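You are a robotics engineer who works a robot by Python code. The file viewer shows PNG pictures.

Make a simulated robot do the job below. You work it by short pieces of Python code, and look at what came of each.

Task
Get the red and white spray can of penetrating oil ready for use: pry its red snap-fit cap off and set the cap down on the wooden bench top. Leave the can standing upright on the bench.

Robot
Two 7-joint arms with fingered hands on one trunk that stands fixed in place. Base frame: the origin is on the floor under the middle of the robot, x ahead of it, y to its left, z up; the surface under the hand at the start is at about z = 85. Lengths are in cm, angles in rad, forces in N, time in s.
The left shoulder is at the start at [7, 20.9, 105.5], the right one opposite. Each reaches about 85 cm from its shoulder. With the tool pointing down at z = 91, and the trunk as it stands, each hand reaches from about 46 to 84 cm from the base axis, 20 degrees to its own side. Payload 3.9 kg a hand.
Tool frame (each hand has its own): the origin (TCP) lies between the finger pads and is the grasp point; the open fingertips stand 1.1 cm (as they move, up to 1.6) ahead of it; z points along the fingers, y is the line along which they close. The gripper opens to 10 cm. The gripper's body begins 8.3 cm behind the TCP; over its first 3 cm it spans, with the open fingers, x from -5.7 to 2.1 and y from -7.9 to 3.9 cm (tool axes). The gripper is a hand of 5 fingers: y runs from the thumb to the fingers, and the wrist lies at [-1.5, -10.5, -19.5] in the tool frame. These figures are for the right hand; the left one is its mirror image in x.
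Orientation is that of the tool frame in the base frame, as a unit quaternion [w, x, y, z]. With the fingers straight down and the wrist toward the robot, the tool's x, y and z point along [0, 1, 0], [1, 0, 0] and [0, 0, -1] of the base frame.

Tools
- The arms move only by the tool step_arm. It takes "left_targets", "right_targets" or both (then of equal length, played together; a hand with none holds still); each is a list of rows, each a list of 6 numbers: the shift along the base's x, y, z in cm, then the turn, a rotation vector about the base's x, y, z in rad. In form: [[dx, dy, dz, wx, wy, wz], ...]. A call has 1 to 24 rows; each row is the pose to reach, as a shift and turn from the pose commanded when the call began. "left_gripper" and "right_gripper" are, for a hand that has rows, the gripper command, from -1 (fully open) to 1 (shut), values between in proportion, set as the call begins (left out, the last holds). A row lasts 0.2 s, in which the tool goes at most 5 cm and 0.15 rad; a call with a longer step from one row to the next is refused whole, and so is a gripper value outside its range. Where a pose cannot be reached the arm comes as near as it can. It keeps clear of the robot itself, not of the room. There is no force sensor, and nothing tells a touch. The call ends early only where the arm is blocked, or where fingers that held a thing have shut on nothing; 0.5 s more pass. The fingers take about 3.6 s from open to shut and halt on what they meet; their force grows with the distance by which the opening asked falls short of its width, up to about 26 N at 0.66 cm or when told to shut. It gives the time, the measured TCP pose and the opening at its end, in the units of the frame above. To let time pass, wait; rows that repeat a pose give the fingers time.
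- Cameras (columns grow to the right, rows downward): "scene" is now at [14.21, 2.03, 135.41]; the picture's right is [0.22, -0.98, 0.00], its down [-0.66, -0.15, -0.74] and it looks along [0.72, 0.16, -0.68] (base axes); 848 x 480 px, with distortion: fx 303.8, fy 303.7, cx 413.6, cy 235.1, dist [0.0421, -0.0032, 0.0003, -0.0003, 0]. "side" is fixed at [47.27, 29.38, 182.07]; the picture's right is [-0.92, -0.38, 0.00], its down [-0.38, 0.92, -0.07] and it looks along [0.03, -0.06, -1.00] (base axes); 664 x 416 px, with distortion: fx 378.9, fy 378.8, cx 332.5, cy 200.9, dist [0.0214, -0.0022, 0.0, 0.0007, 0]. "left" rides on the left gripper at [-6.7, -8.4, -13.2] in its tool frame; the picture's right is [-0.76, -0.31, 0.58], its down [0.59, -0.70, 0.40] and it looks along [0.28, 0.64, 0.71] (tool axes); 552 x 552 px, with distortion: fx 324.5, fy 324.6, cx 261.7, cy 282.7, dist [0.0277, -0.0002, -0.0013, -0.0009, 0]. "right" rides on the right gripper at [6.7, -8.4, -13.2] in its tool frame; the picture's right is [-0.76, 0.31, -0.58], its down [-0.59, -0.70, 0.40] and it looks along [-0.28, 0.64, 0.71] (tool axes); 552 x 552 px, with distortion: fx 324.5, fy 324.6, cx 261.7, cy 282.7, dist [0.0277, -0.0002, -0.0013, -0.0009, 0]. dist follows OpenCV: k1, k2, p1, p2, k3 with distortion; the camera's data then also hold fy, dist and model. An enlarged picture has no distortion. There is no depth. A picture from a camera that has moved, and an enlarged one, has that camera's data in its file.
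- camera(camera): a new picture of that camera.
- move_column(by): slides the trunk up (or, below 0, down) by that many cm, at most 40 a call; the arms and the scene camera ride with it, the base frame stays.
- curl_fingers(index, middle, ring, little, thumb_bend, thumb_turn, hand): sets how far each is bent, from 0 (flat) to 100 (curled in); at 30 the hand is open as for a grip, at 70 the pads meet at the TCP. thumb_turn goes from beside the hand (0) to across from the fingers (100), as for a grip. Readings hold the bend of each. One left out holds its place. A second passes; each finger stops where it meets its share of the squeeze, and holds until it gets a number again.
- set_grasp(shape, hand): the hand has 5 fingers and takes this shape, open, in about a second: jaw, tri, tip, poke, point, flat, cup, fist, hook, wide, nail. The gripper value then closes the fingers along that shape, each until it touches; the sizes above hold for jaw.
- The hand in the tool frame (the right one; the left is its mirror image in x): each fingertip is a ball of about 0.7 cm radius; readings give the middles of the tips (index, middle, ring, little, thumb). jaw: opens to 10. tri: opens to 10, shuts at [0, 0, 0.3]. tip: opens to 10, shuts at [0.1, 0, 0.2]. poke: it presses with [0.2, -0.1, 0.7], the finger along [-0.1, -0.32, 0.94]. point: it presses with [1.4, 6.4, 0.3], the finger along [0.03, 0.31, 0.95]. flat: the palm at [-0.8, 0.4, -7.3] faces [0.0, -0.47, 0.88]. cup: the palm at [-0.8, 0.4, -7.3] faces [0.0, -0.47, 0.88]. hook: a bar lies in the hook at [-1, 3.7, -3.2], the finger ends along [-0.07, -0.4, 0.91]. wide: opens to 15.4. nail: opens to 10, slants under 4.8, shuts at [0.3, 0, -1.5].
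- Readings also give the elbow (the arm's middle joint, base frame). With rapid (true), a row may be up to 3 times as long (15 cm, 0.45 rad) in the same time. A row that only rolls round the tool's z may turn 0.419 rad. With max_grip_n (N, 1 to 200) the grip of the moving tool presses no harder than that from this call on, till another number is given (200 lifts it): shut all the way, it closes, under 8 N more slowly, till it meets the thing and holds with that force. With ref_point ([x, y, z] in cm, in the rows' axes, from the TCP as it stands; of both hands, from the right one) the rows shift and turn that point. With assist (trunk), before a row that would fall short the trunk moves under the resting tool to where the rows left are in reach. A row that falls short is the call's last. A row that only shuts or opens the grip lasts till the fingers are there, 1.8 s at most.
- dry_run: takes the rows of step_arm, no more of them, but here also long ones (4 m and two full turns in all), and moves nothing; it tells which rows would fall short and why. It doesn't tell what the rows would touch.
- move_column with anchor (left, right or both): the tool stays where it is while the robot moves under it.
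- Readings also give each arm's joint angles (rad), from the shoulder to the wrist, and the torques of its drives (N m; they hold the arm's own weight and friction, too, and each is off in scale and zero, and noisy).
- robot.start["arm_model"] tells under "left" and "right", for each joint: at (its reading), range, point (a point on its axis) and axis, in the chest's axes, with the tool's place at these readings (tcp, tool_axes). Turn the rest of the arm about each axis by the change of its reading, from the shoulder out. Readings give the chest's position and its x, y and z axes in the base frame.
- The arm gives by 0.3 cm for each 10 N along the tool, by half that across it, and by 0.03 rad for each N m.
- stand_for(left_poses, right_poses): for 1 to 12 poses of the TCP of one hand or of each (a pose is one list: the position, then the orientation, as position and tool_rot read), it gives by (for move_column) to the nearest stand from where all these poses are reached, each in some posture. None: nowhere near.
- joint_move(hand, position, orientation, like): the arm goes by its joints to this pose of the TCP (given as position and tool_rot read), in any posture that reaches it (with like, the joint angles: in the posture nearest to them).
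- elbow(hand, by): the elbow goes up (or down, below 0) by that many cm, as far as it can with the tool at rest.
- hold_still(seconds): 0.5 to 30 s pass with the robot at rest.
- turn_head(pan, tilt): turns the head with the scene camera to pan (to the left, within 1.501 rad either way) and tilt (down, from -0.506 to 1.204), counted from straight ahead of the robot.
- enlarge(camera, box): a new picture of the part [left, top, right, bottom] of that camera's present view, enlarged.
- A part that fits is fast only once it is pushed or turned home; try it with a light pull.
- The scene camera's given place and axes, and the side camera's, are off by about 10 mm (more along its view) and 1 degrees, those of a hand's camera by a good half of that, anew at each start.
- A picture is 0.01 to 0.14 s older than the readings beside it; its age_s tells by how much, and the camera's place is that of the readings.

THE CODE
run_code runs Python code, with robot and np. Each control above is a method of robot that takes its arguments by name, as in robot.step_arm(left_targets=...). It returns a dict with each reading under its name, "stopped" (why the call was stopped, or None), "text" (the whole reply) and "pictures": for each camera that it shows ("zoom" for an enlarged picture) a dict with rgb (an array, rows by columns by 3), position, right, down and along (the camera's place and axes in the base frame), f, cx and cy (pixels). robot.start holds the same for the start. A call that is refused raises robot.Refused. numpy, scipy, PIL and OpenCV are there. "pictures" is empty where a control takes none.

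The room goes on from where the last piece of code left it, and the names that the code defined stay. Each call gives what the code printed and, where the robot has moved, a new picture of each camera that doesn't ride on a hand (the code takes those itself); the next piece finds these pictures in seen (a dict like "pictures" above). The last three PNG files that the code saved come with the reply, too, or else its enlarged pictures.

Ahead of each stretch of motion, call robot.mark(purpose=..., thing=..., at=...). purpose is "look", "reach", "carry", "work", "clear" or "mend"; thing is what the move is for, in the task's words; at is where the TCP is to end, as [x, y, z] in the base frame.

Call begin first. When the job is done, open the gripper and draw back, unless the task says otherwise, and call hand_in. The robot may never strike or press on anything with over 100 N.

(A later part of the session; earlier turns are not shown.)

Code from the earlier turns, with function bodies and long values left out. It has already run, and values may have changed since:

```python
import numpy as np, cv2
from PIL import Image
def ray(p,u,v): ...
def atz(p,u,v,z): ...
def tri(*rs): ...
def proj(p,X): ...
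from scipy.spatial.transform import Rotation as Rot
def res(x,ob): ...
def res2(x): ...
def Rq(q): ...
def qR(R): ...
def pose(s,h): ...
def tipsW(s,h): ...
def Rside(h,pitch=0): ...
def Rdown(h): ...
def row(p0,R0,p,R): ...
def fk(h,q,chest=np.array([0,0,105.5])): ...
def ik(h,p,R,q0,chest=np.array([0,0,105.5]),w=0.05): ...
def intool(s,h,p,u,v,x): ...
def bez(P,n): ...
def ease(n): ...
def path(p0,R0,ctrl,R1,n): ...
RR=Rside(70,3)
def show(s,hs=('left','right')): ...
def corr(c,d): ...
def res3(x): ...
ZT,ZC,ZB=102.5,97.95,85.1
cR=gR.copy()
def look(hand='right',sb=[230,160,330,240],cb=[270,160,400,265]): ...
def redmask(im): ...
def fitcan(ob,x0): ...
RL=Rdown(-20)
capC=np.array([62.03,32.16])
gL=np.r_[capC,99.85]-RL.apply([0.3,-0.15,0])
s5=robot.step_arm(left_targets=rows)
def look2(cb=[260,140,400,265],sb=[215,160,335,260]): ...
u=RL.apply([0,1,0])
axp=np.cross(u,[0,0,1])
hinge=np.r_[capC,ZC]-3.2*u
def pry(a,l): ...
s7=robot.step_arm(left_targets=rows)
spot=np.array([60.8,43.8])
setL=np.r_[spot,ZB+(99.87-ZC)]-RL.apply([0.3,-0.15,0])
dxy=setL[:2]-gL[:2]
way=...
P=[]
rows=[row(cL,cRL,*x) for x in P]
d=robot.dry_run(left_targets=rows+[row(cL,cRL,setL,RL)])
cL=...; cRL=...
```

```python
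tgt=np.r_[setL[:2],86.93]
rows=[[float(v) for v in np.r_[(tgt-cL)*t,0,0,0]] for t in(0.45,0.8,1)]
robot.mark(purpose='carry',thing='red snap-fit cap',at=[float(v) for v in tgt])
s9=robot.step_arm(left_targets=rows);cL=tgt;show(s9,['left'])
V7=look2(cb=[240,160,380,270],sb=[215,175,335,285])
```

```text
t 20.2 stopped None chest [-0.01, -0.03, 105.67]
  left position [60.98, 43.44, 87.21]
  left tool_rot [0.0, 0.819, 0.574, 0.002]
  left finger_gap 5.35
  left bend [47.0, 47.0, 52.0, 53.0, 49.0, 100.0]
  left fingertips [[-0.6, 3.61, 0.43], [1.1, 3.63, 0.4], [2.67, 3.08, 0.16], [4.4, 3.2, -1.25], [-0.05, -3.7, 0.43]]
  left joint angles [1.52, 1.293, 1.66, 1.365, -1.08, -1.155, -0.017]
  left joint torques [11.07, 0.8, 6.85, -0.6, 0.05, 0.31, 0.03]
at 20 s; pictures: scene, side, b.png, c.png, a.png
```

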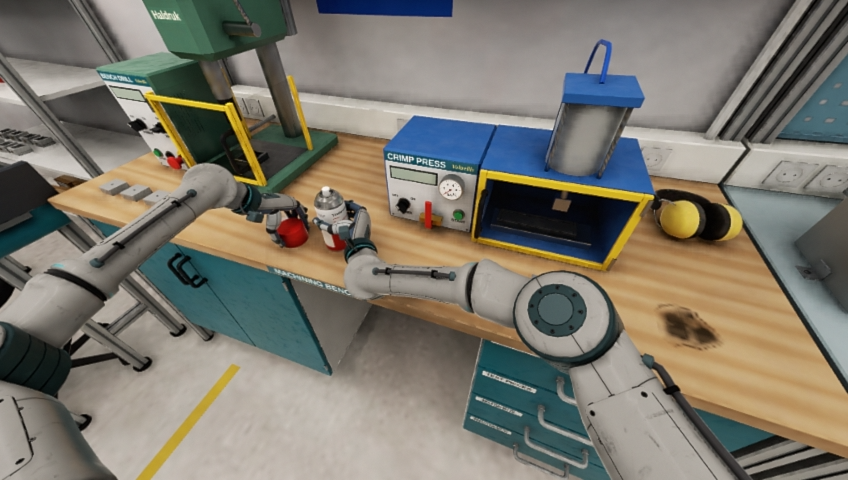

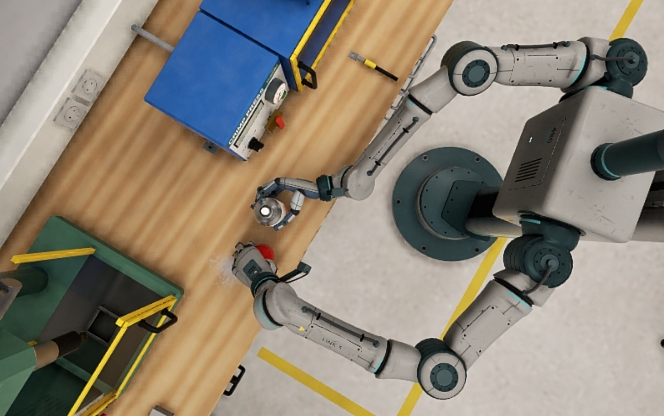

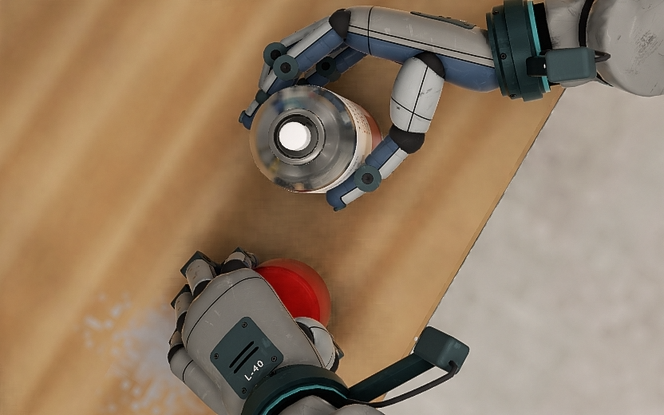

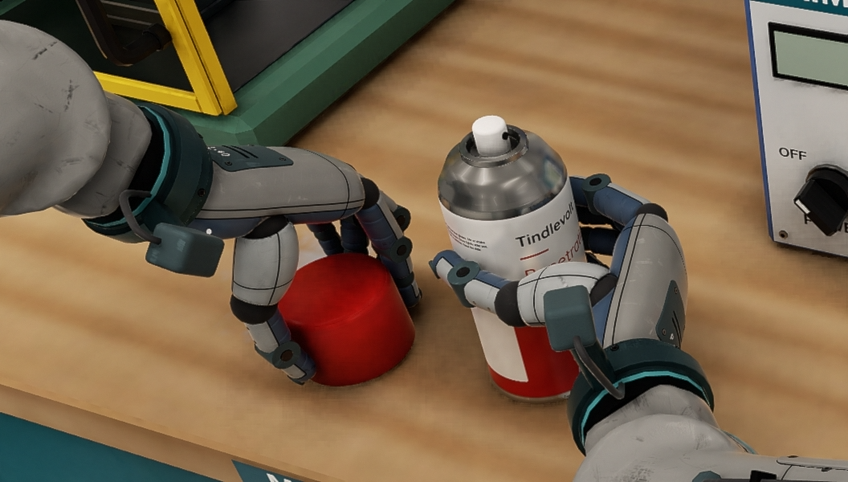

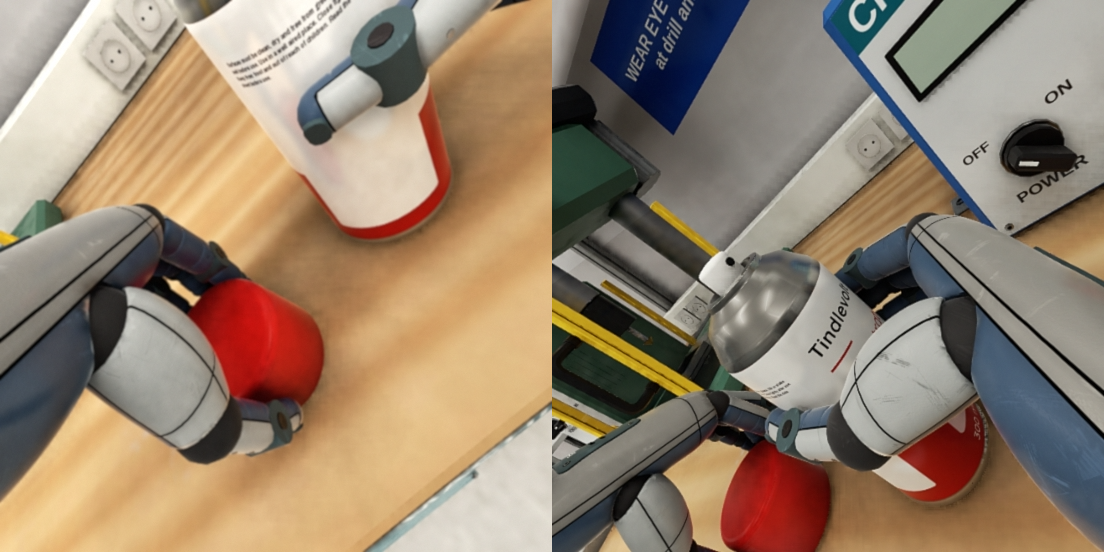

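```python
endL=np.array([52,47,104.]);endR=np.array([54,15,100.])
rowsL=path(cL,RL,[cL+[0,0,9],cL+[0,0,14],endL],RL,10)
rowsR=path(cR,RR,[cR-RR.apply([0,0,9]),cR-RR.apply([0,0,15]),endR],RR,10)
d=robot.dry_run(left_targets=rowsL,right_targets=rowsR);print(d['text'])
robot.mark(purpose='clear',thing='red snap-fit cap and spray can',at=[float(v) for v in endL])
s10=robot.step_arm(left_targets=[[0]*6],right_targets=[[0]*6],left_gripper=-1,right_gripper=-1);show(s10)
if 'every row' in d['text'] and s10['left_finger_gap']>9.3 and s10['right_finger_gap']>9.3:
    s11=robot.step_arm(left_targets=rowsL,right_targets=rowsR);show(s11)
V8=look2(cb=[240,160,380,270],sb=[215,175,335,285])
```

```text
every row is in reach
left fingertips at the last pose, as now bent (base frame): [[55.2, 45.2, 103.6], [55.8, 46.8, 103.6], [55.8, 48.5, 103.9], [56.5, 49.9, 105.3], [48.6, 48.2, 103.6]]
right fingertips at the last pose, as now bent (base frame): [[57.1, 14.3, 100.7], [56.9, 14.4, 99.0], [56.9, 13.9, 97.4], [56.5, 12.6, 95.9], [50.5, 16.7, 100.1]]
t 21.6 stopped None chest [0.03, 0.01, 105.66]
  left position [60.83, 43.47, 86.88]
  left tool_rot [0.0, 0.819, 0.574, 0.001]
  left finger_gap 10.01
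  left bend [31.0, 30.0, 30.0, 30.0, 27.0, 98.0]
  left fingertips [[-0.74, 5.54, -0.02], [1.1, 5.68, 0.4], [2.78, 5.67, 0.01], [4.33, 5.42, -2.03], [0.01, -5.85, 0.33]]
  left joint angles [1.518, 1.293, 1.656, 1.365, -1.079, -1.154, -0.023]
  left joint torques [12.97, 1.4, 8.42, -0.7, 0.24, 0.63, -0.01]
  right position [62.76, 32.9, 94.01]
  right tool_rot [-0.394, 0.593, 0.417, 0.565]
  right finger_gap 9.79
  right bend [30.0, 30.0, 30.0, 30.0, 25.0, 98.0]
  right fingertips [[0.55, 5.6, 0.01], [-1.07, 5.66, 0.36], [-2.8, 5.75, 0.03], [-4.29, 5.37, -2.09], [-0.01, -5.76, 0.19]]
  right joint angles [1.696, -0.298, 0.998, 1.082, -0.276, 0.892, 0.377]
  right joint torques [16.2, 2.42, 7.08, -3.73, -0.81, 0.43, -0.02]
t 24.1 stopped None chest [0.02, 0.01, 105.66]
  left position [51.94, 46.83, 103.96]
  left tool_rot [0.002, 0.819, 0.574, 0.002]
  left finger_gap 9.93
  left bend [31.0, 30.0, 30.0, 30.0, 28.0, 98.0]
  left fingertips [[-0.74, 5.54, -0.02], [1.1, 5.68, 0.4], [2.82, 5.81, 0.01], [4.33, 5.42, -2.03], [0.01, -5.85, 0.33]]
  left joint angles [1.906, 1.463, 1.71, 1.473, -0.855, -1.712, 0.22]
  left joint torques [9.74, -4.76, 7.55, -0.75, 0.37, 0.57, 0.02]
  right position [53.99, 15.16, 100.03]
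  right tool_rot [-0.394, 0.594, 0.417, 0.564]
  right finger_gap 9.79
  right bend [30.0, 30.0, 30.0, 30.0, 25.0, 98.0]
  right fingertips [[0.55, 5.6, 0.01], [-1.07, 5.66, 0.36], [-2.8, 5.75, 0.03], [-4.29, 5.37, -2.09], [-0.01, -5.76, 0.19]]
  right joint angles [2.114, 0.3, 0.909, 2.058, -0.421, 1.197, 0.368]
  right joint torques [13.64, 2.11, 8.13, -3.44, -0.99, 0.28, -0.04]
at 24 s; pictures: scene, side, b.png, c.png, a.png
```

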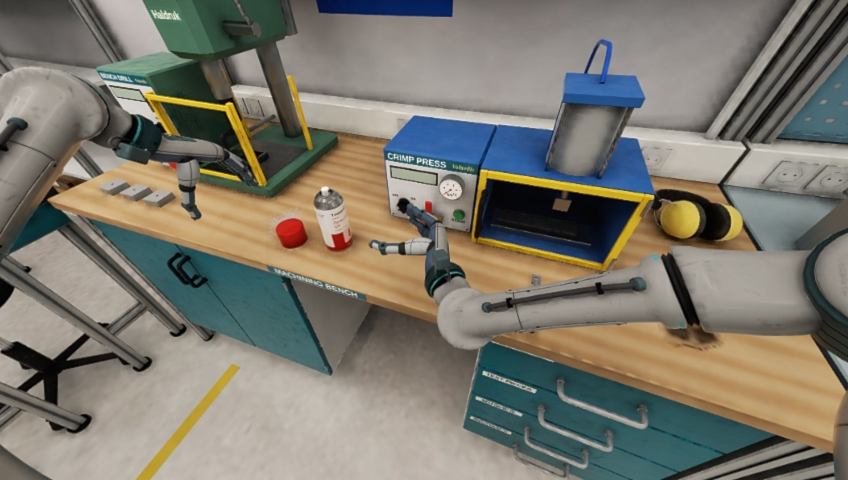

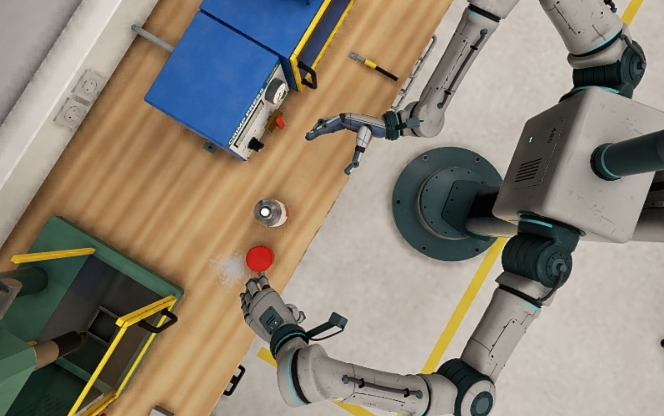

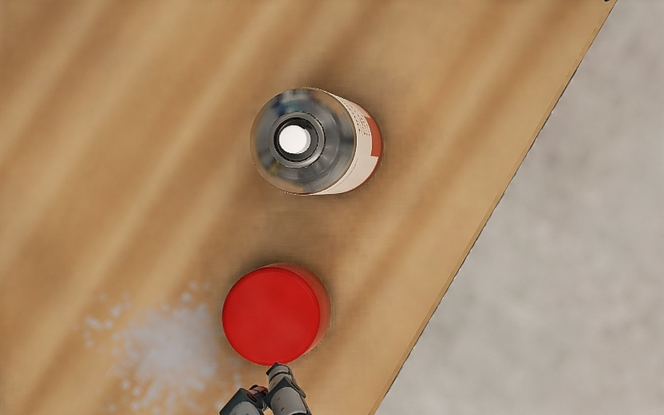

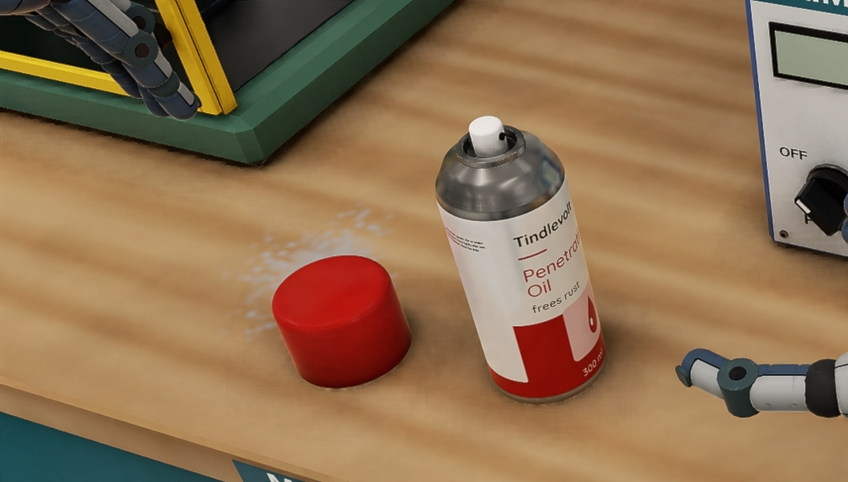

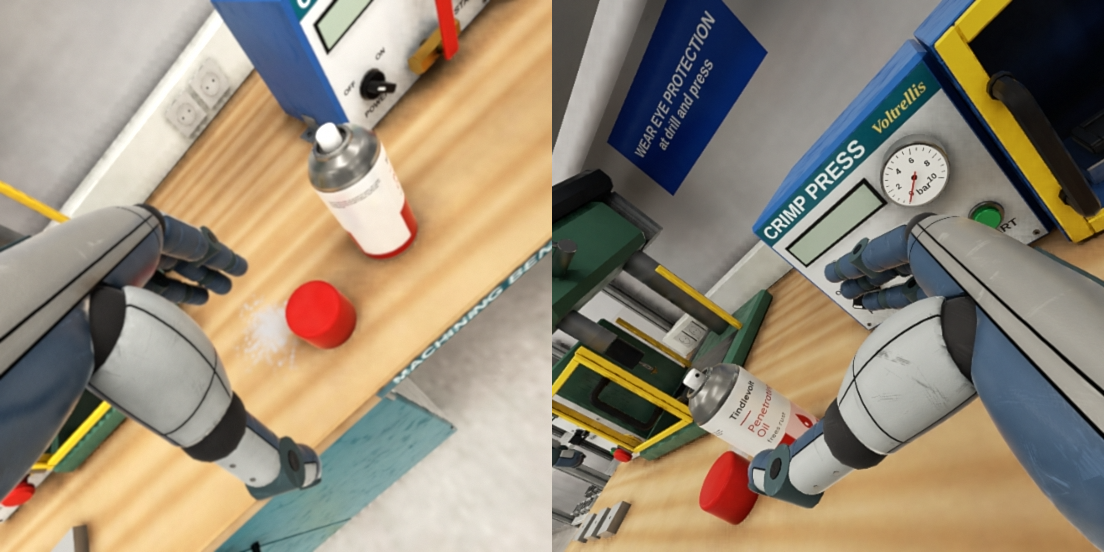

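Request:
hand_in()

```text
Handed in.
```

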